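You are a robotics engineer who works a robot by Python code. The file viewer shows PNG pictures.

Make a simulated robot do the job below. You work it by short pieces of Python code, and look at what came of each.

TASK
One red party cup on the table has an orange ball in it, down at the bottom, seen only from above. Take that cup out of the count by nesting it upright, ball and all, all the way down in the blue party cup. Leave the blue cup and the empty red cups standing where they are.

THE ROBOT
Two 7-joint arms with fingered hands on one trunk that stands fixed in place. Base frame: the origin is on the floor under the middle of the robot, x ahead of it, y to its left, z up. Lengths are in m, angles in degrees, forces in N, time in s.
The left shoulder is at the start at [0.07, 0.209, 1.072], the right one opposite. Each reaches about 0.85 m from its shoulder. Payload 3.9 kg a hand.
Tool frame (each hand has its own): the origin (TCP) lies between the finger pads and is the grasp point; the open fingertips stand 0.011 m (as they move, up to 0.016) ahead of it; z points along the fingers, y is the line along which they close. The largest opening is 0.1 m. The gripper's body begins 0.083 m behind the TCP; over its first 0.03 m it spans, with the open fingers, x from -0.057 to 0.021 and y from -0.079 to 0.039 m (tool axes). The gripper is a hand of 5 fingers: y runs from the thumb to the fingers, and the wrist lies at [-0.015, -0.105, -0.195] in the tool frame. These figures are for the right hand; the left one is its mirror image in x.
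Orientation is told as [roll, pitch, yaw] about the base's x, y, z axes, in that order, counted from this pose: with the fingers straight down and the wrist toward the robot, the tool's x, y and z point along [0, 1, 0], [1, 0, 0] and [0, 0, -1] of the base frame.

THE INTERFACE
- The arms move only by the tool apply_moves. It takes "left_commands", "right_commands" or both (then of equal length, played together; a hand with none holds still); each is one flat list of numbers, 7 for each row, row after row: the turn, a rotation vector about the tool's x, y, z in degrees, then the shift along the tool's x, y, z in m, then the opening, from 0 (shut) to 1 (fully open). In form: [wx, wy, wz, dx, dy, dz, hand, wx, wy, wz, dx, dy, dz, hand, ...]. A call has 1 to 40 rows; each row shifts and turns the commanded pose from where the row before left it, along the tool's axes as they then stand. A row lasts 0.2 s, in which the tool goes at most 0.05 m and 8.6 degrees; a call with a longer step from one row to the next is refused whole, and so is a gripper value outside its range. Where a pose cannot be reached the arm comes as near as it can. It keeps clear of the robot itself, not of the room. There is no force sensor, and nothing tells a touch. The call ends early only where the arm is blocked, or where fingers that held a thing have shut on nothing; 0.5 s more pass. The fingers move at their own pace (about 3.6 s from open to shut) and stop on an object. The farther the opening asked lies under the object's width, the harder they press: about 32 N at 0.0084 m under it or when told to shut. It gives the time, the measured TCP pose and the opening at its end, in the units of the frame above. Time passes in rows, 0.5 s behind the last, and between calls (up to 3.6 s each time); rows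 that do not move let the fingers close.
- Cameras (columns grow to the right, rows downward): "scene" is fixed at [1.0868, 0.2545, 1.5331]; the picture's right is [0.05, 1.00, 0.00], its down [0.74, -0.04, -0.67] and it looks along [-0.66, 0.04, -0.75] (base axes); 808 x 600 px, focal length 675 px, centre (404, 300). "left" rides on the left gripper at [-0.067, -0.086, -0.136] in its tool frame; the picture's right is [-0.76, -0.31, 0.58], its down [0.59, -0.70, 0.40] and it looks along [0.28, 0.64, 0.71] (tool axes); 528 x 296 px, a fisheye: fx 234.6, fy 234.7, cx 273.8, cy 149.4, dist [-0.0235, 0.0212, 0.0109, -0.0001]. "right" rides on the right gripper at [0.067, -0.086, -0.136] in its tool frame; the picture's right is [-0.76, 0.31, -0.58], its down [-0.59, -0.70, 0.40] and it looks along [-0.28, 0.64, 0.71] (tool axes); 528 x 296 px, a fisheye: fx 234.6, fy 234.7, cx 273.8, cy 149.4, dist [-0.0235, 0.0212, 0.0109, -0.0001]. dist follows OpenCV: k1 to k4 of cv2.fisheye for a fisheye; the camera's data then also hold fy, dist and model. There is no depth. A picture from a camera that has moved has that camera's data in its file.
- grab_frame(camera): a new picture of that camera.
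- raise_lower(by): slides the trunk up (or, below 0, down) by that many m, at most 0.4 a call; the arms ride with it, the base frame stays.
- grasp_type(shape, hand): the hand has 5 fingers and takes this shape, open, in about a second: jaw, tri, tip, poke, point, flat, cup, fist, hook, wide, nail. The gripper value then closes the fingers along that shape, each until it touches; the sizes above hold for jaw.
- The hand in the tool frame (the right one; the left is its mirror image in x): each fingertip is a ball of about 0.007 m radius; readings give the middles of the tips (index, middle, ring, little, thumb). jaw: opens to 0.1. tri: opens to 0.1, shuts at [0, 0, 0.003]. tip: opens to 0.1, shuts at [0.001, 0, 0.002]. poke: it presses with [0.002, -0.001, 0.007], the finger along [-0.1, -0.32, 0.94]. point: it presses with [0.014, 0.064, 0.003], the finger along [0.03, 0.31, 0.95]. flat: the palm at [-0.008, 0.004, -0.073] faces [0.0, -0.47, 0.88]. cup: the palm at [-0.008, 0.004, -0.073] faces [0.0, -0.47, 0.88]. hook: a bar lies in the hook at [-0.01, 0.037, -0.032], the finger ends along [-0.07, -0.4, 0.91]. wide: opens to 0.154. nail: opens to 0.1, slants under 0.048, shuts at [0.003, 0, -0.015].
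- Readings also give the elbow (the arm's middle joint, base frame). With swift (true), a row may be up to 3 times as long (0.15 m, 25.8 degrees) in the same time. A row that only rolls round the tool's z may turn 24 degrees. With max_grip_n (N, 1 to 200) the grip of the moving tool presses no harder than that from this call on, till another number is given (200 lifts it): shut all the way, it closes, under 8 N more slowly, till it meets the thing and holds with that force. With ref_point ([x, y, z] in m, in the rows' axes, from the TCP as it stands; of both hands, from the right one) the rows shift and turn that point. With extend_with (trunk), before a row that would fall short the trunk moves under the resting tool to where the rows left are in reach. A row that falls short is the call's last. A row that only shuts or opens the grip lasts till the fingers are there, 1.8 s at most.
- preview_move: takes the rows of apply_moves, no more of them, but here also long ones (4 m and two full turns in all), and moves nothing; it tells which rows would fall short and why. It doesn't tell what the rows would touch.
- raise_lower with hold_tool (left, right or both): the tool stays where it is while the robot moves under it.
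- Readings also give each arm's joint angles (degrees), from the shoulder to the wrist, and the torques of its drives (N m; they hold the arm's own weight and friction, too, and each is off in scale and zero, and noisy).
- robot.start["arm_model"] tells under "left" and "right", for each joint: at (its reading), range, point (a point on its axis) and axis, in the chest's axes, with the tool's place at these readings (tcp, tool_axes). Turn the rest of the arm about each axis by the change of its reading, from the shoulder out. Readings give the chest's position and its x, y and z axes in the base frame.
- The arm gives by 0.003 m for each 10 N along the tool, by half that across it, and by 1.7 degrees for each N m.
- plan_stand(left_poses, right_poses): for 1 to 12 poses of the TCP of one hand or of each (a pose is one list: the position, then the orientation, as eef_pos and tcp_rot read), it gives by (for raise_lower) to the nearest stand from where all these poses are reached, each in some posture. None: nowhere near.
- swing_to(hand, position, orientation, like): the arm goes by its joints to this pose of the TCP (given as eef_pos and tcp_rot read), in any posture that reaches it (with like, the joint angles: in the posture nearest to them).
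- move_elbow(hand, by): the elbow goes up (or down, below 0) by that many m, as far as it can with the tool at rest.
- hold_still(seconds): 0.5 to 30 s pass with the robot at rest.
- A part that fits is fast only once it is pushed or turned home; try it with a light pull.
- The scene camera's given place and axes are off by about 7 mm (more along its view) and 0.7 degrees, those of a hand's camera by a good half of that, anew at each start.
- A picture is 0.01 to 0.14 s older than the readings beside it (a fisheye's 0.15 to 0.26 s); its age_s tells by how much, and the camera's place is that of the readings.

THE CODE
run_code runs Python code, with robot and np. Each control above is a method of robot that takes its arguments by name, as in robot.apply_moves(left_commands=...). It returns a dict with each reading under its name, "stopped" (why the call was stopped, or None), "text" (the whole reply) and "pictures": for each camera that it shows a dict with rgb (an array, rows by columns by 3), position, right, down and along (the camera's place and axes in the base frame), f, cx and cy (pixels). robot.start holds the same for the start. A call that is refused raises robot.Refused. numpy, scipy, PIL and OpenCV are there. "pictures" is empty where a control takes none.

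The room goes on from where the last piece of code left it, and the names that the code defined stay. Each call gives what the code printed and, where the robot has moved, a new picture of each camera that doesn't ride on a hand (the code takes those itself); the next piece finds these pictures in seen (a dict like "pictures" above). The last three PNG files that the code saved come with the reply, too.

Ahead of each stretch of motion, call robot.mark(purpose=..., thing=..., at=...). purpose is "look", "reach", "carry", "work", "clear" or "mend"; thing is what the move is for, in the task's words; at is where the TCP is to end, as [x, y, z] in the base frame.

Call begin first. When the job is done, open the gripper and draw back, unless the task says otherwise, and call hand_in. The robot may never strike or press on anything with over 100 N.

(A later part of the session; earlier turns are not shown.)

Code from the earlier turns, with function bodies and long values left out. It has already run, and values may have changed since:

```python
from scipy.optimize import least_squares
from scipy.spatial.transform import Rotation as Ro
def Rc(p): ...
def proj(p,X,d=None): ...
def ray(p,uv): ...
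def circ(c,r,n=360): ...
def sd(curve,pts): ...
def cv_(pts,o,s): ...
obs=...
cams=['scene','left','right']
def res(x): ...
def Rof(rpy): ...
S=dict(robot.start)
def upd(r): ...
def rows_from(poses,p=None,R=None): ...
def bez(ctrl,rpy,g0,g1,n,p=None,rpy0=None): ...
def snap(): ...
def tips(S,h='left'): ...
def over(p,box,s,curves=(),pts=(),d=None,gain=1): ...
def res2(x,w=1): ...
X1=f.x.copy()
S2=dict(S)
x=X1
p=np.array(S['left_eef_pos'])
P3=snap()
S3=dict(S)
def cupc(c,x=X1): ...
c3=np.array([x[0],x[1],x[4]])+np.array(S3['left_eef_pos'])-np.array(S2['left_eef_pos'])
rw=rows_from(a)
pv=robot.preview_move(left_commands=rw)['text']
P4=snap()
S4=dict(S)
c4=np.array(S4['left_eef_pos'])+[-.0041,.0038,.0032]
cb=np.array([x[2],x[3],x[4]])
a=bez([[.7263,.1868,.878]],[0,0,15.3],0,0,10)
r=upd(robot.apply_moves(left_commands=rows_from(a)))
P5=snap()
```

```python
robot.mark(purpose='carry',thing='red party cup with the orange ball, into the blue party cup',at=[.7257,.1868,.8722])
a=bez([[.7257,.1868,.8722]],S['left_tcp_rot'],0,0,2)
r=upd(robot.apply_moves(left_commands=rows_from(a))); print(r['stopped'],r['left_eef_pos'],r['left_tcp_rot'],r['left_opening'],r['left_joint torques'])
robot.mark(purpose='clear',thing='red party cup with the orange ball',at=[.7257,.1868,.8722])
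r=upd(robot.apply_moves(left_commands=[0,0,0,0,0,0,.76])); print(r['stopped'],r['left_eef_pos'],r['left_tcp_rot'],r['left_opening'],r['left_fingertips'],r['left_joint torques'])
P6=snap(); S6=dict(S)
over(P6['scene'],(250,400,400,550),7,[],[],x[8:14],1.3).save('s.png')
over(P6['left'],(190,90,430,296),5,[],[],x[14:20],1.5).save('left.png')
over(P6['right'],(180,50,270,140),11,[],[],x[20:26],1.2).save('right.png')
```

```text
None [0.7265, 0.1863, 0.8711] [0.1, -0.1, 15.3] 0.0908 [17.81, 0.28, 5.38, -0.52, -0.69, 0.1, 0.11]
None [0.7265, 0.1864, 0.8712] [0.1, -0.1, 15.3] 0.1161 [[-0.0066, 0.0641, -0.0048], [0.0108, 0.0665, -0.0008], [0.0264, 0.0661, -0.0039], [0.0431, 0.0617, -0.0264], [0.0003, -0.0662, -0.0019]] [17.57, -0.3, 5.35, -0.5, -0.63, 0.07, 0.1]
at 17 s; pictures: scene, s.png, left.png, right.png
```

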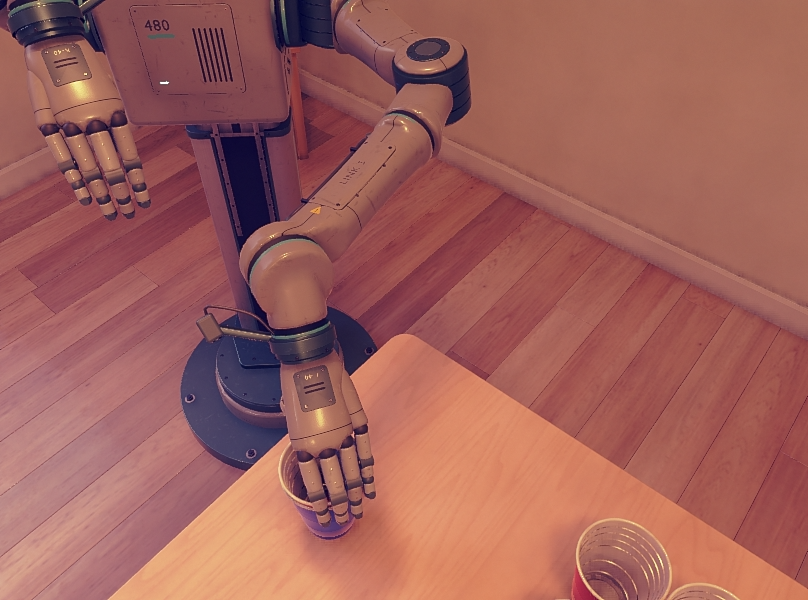

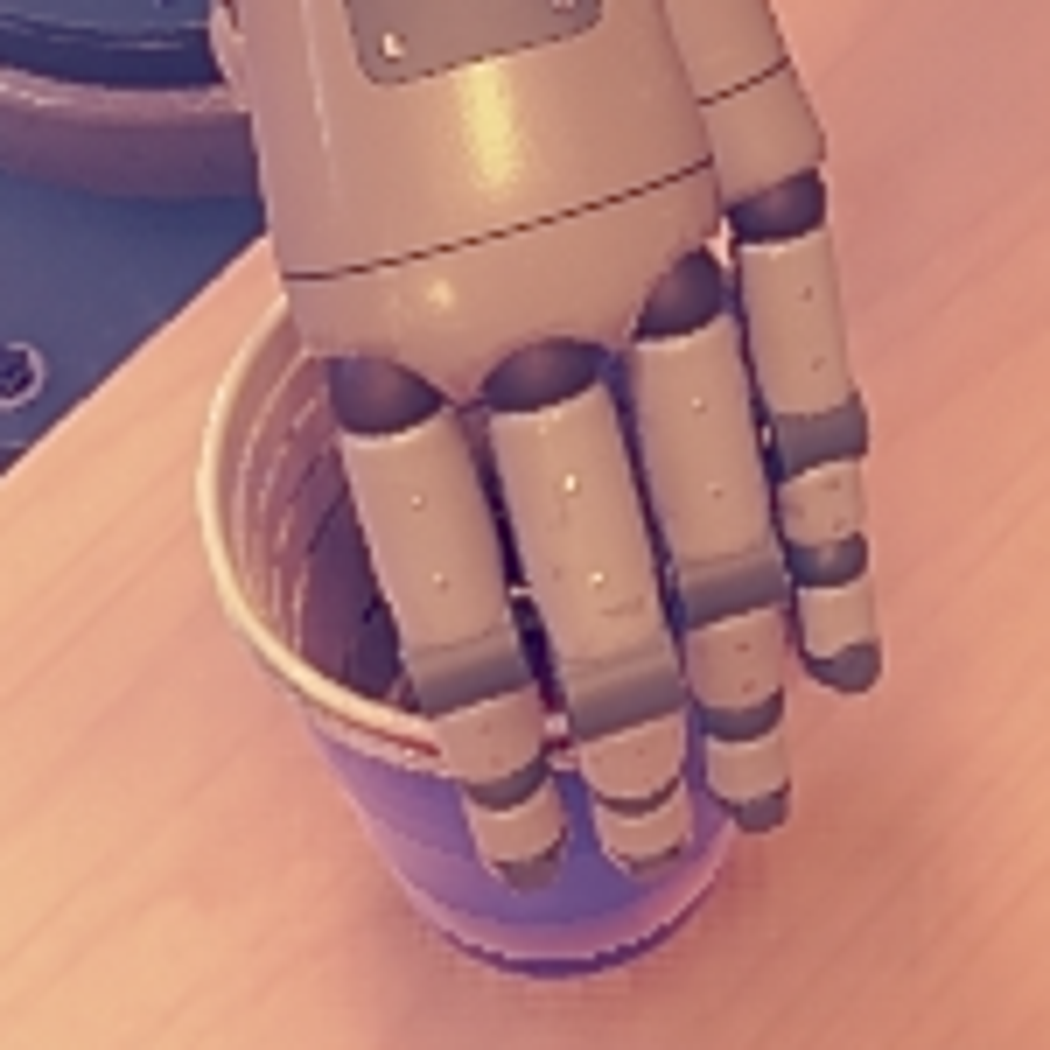

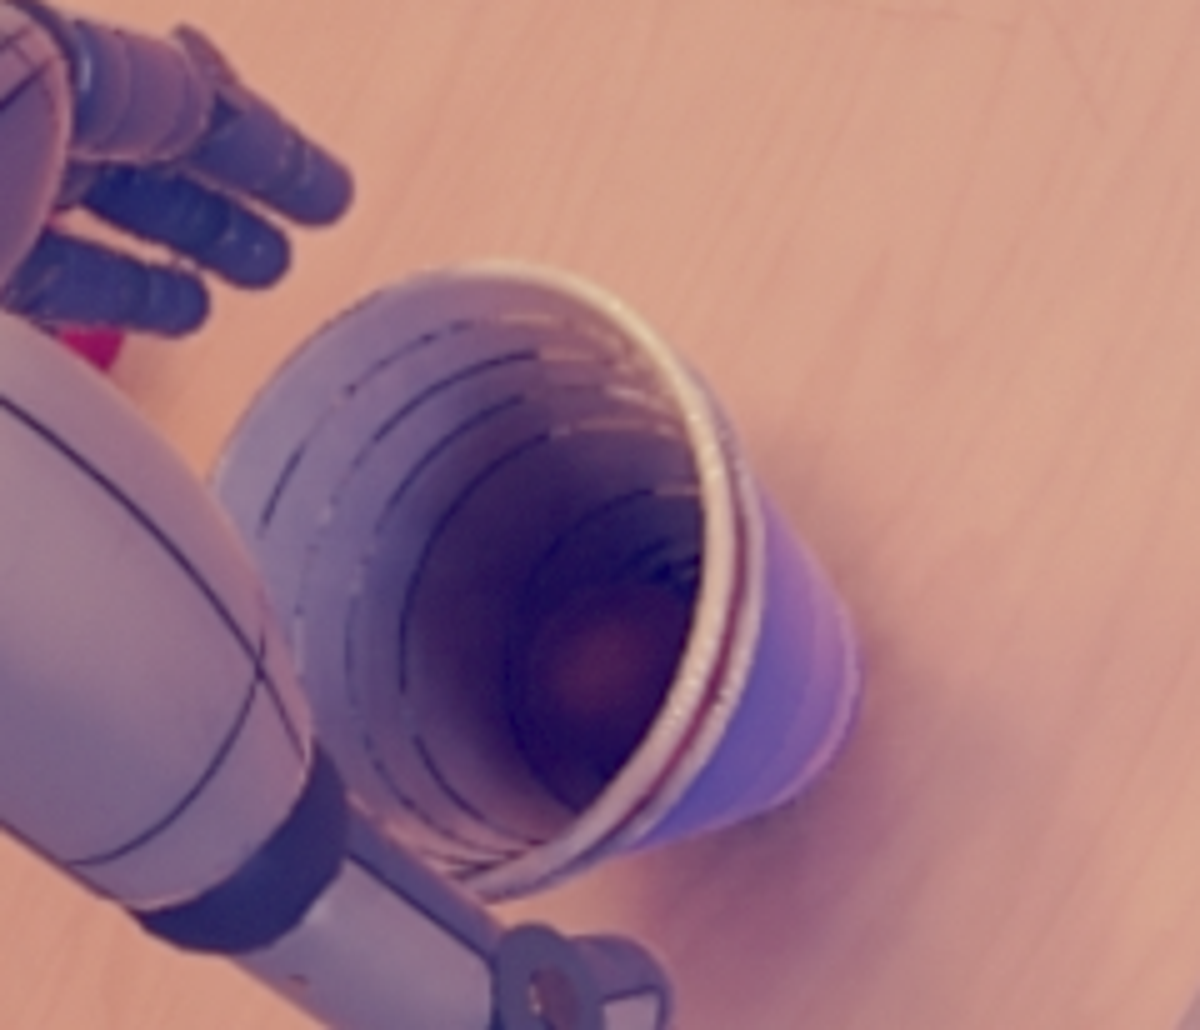

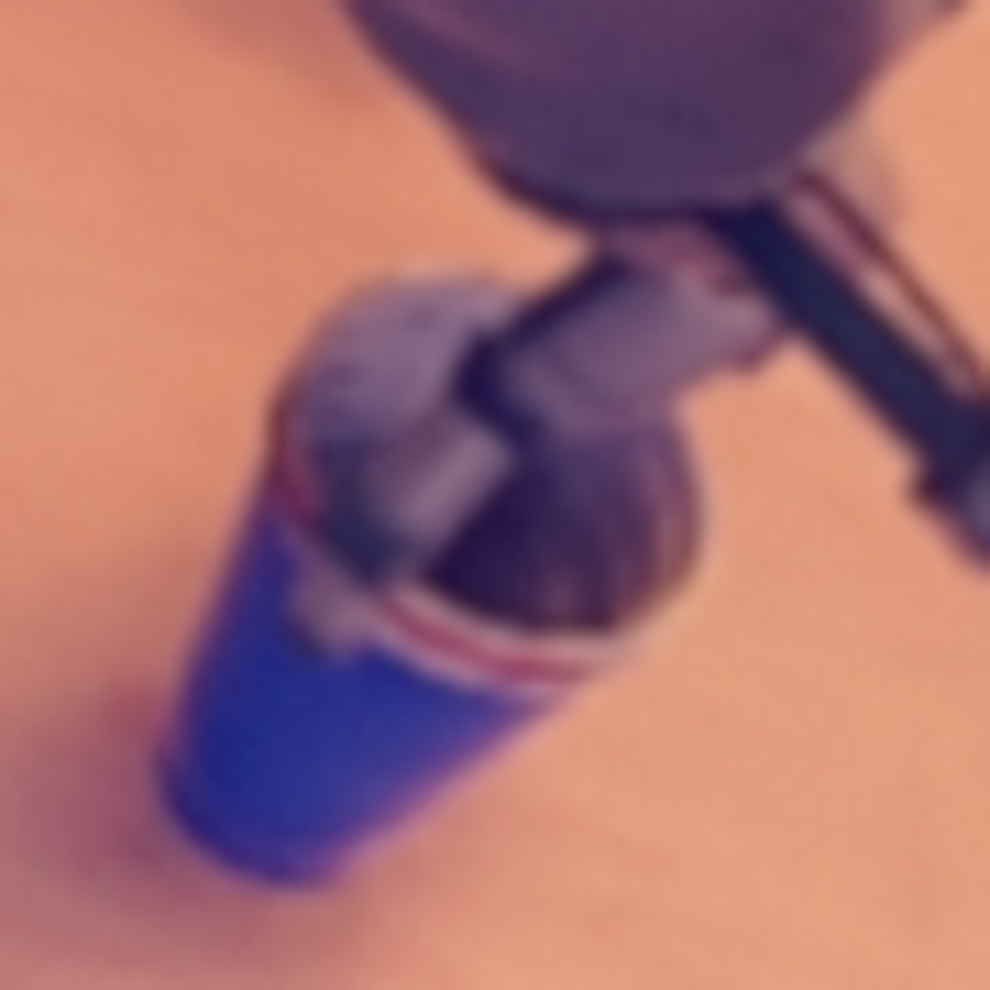

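```python
def avg(c,n=8):
    L=[robot.grab_frame(camera=c)['pictures'][c] for _ in range(n)]; p=dict(L[-1]); p['rgb']=np.mean([l['rgb'] for l in L],0); return p
P7={c:avg(c) for c in cams}
rl=cv_([(500,266),(570,280),(630,322),(680,385),(712,470),(720,550),(708,640),(675,725),(625,798),(560,855),(500,882),(430,275),(350,318),(280,385),(232,458)],(190,90),5)
bl=cv_([(728,430),(750,490),(758,560),(748,645),(718,722),(672,792),(620,842)],(190,90),5)
rs=cv_([(285,305),(240,368),(213,440),(208,510),(228,585),(275,652),(340,700),(410,727)],(250,400),7)
bs=cv_([(345,733),(385,750),(435,765)],(250,400),7)
rr=cv_([(420,600),(470,628),(530,644),(590,643),(440,272),(350,305),(702,520)],(180,50),11)
br=cv_([(390,625),(440,662),(500,686),(560,690)],(180,50),11)
def rf(v):
    b=circ(v[:3],x[5]); r_=Ro.from_rotvec([v[6],v[7],0]).apply(circ([0,0,0],x[5]))+v[:3]+v[3:6]
    out=[]
    for i,(c,a_,b_) in enumerate((('scene',rs,np.vstack([bs,obs['scene','b']])),('left',rl,bl),('right',rr,br))):
        d=x[8+6*i:14+6*i]+np.r_[v[8+3*i:11+3*i],0,0,0]
        out+=list(sd(proj(P7[c],r_,d),a_)/.4)+list(sd(proj(P7[c],b,d),b_)/.4)
    return np.r_[out,v[8:]/.002]
f=least_squares(rf,np.r_[cb,0,0,.01,0,0,np.zeros(9)],x_scale=.01);print(f.x[:6].round(4),np.degrees(f.x[6:8]),f.cost)
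over(P7['left'],(270,130,380,280),8,[],[],None,1.3).save('left.png')
over(P7['right'],(180,50,270,140),11,[],[],None,1.2).save('right.png')
```

```text
[7.214e-01 1.907e-01 8.594e-01 3.000e-04 8.000e-04 9.900e-03] [-2.35529881 -1.72475084] 20.942314655533103
at 17 s; pictures: left.png, right.png
```

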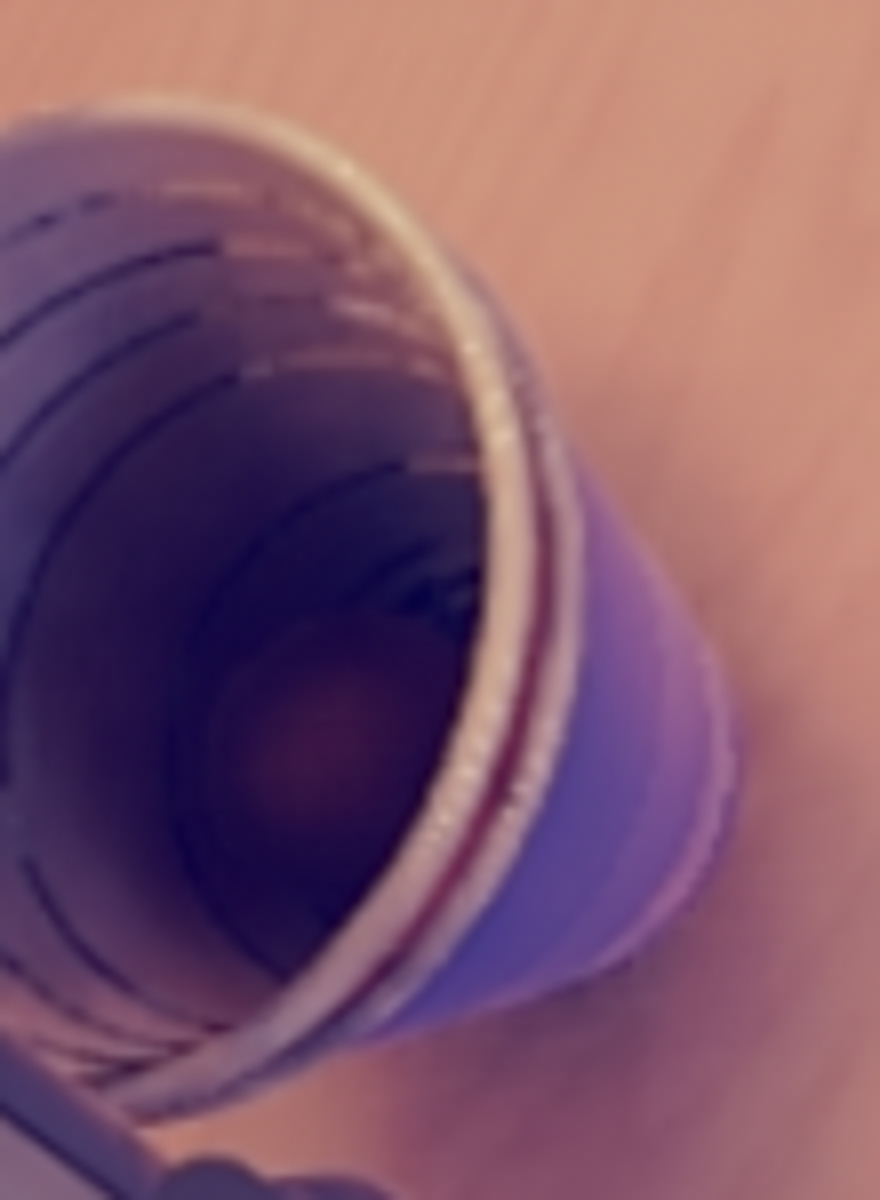

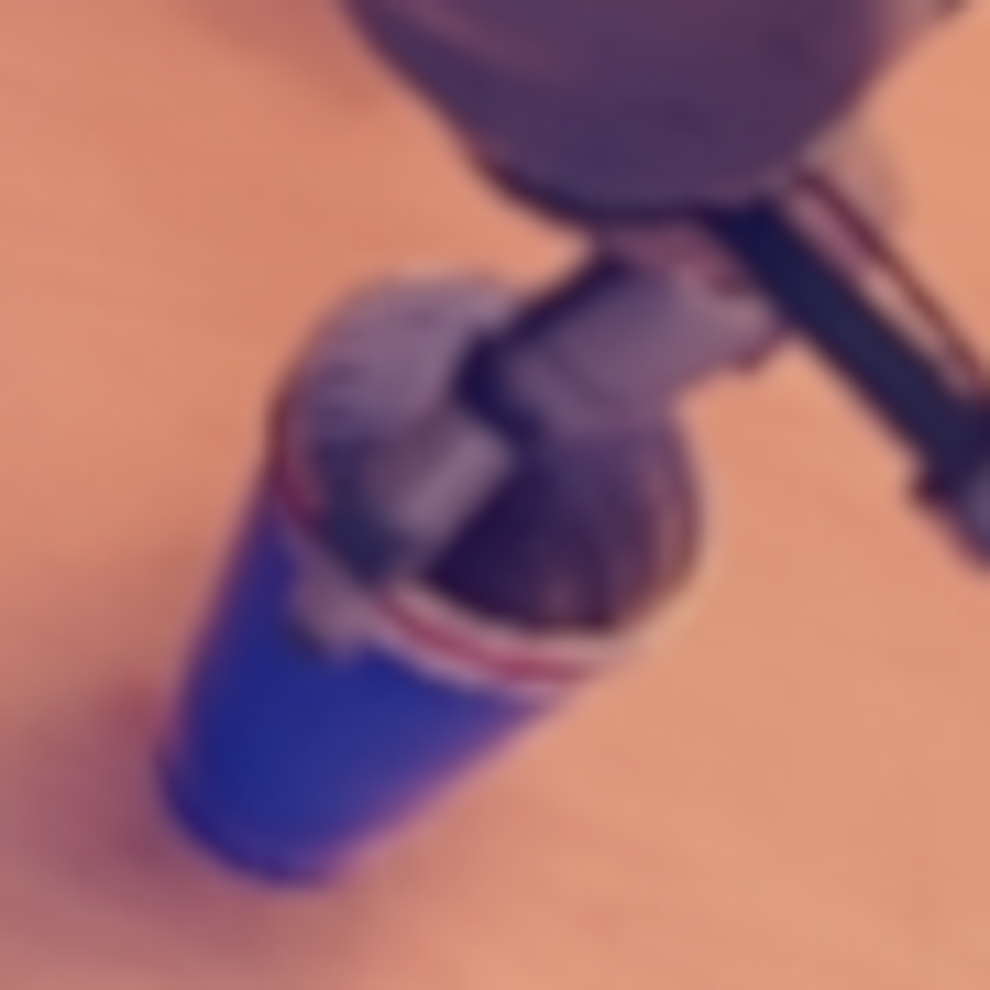

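```python
robot.mark(purpose='clear',thing='nested red and blue party cups',at=[.64,.24,1.02])
a=bez([[.7265,.1864,.96],[.71,.197,1.0],[.64,.24,1.02]],[0,0,15.3],.76,.85,9)
r=upd(robot.apply_moves(left_commands=rows_from(a))); print(r['stopped'],r['left_eef_pos'],r['left_opening'])
P8={c:avg(c,4) for c in cams}
over(P8['scene'],(262,415,382,550),8,[],[],None,1.2).save('s.png')
over(P8['left'],(0,0,528,296),3,[],[],None,1.2).save('left.png')
over(P8['right'],(110,0,400,150),5,[],[],None,1.1).save('right.png')
```

```text
None [0.6405, 0.2415, 1.0206] 0.1294
at 19 s; pictures: scene, s.png, left.png, right.png
```

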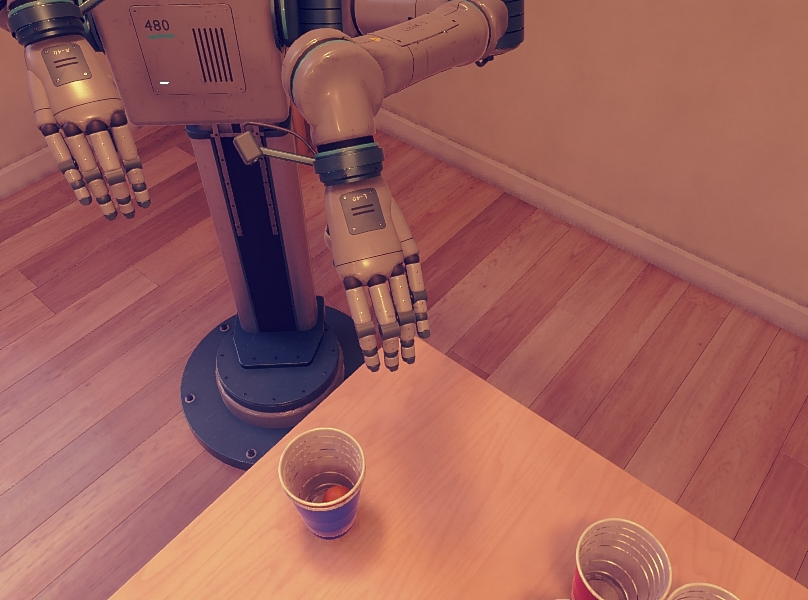

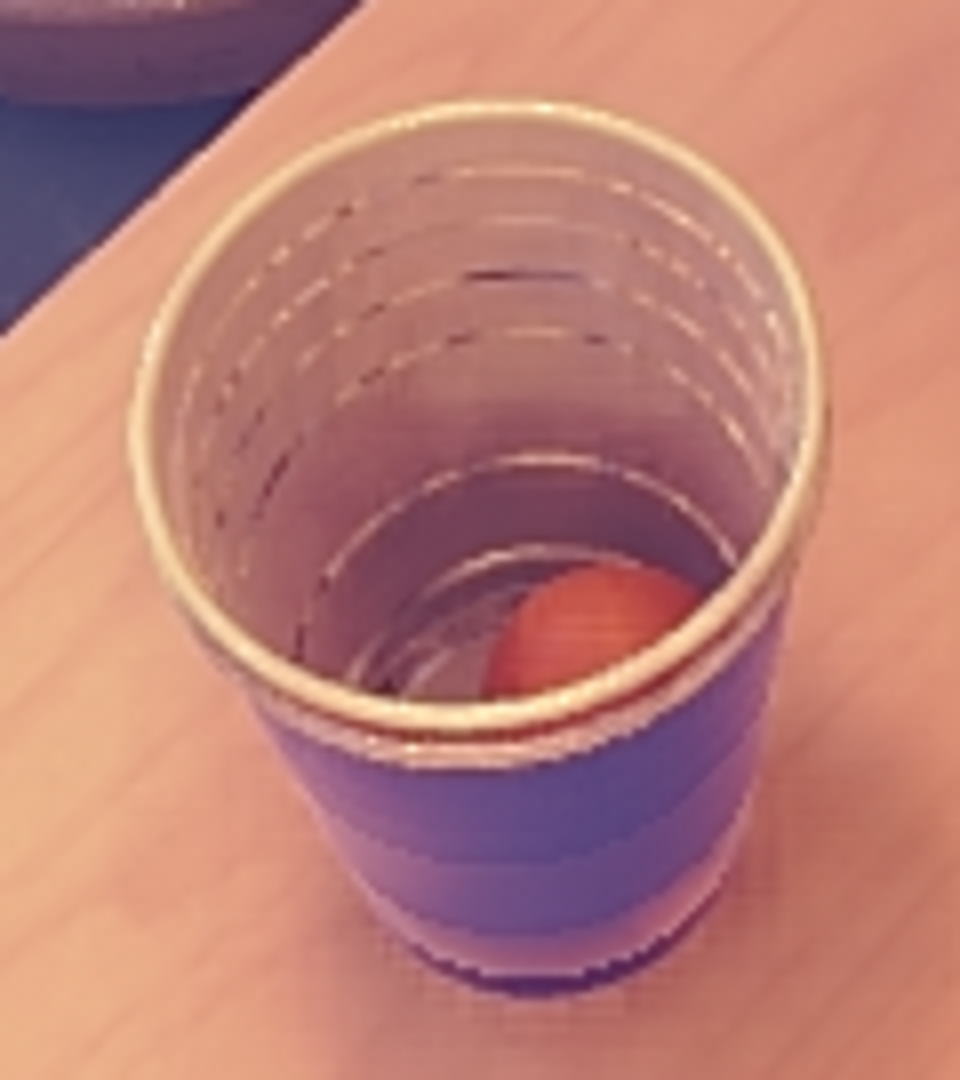

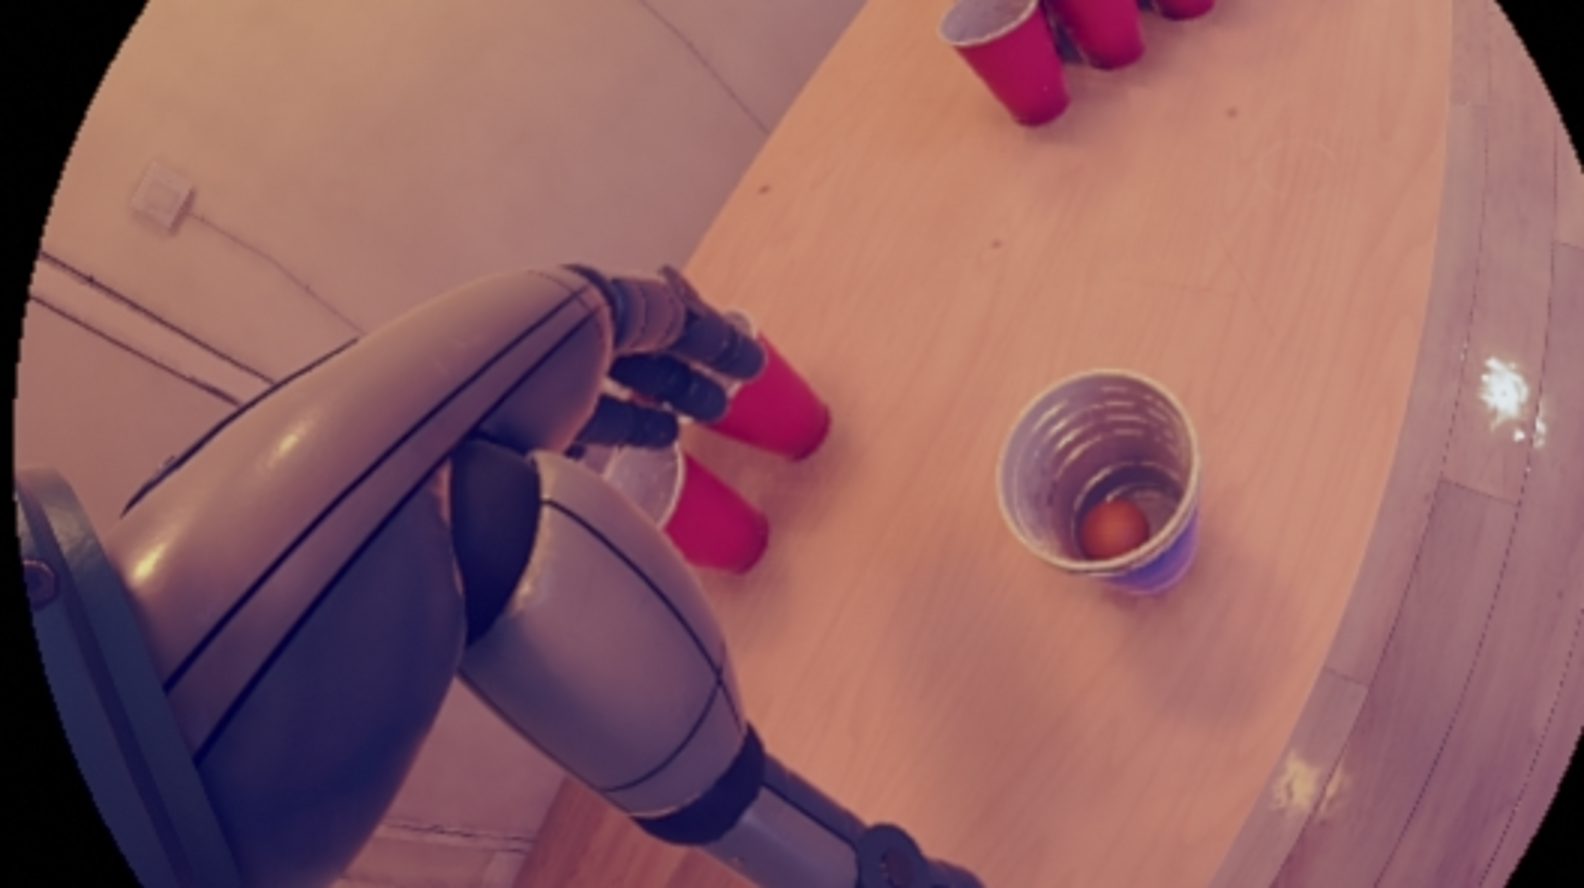

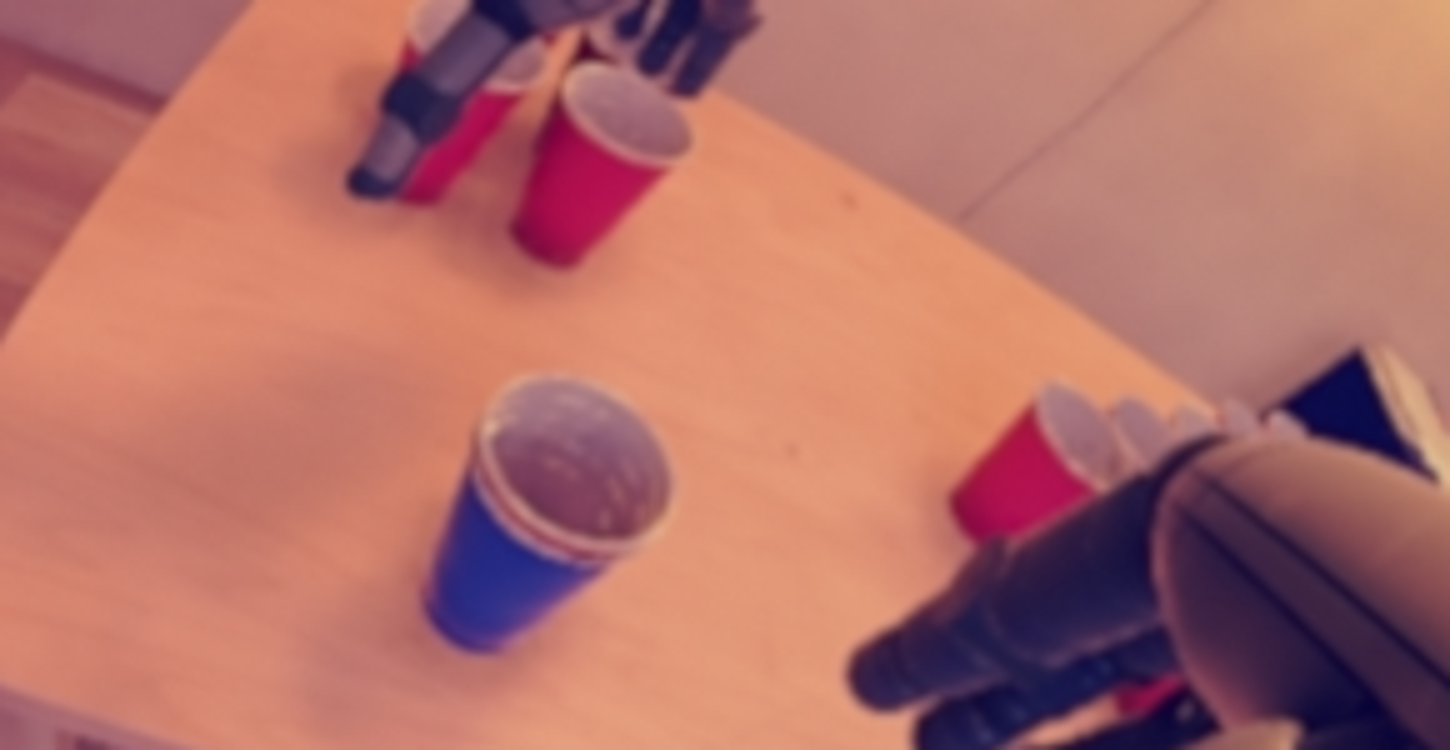

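```python
rs=cv_([(520,108),(620,120),(710,168),(780,255),(816,380),(800,490),(750,585),(670,660),(560,705),(450,720),(340,703),(240,645),(165,550),(137,440),(160,330),(230,230),(320,160),(420,120)],(262,415),8)
bs=cv_([(330,733),(390,752),(450,758),(530,753),(600,733),(670,695),(730,645)],(262,415),8)
rl=cv_([(1110,372),(1165,393),(1197,460),(1183,520),(1140,556),(1090,568),(1030,542),(1001,475),(1020,418),(1060,383)],(0,0),3)
def rf(v):
    b=circ([v[0],v[1],x[4]],x[5]); r_=Ro.from_rotvec([v[3],v[4],0]).apply(circ([0,0,0],x[5]))+[v[0],v[1],x[4]+v[2]]
    return np.r_[sd(proj(P8['scene'],r_,x[8:14]),rs)/.3,sd(proj(P8['scene'],b,x[8:14]),np.vstack([bs,obs['scene','b']]))/.3,sd(proj(P8['left'],r_+v[5:8],x[14:20]),rl)/.5,v[5:8]/.002]
f=least_squares(rf,np.r_[cb[:2],.01,0,0,0,0,0],x_scale=.01);print(f.x[:3].round(4),np.degrees(f.x[3:5]),f.cost)
```

```text
[0.7229 0.1912 0.011 ] [0.84101583 0.44638374] 62.71273734797817
at 19 s; pictures: none, as the robot has not moved
```

Request:
hand_in()

```text
Handed in.
```

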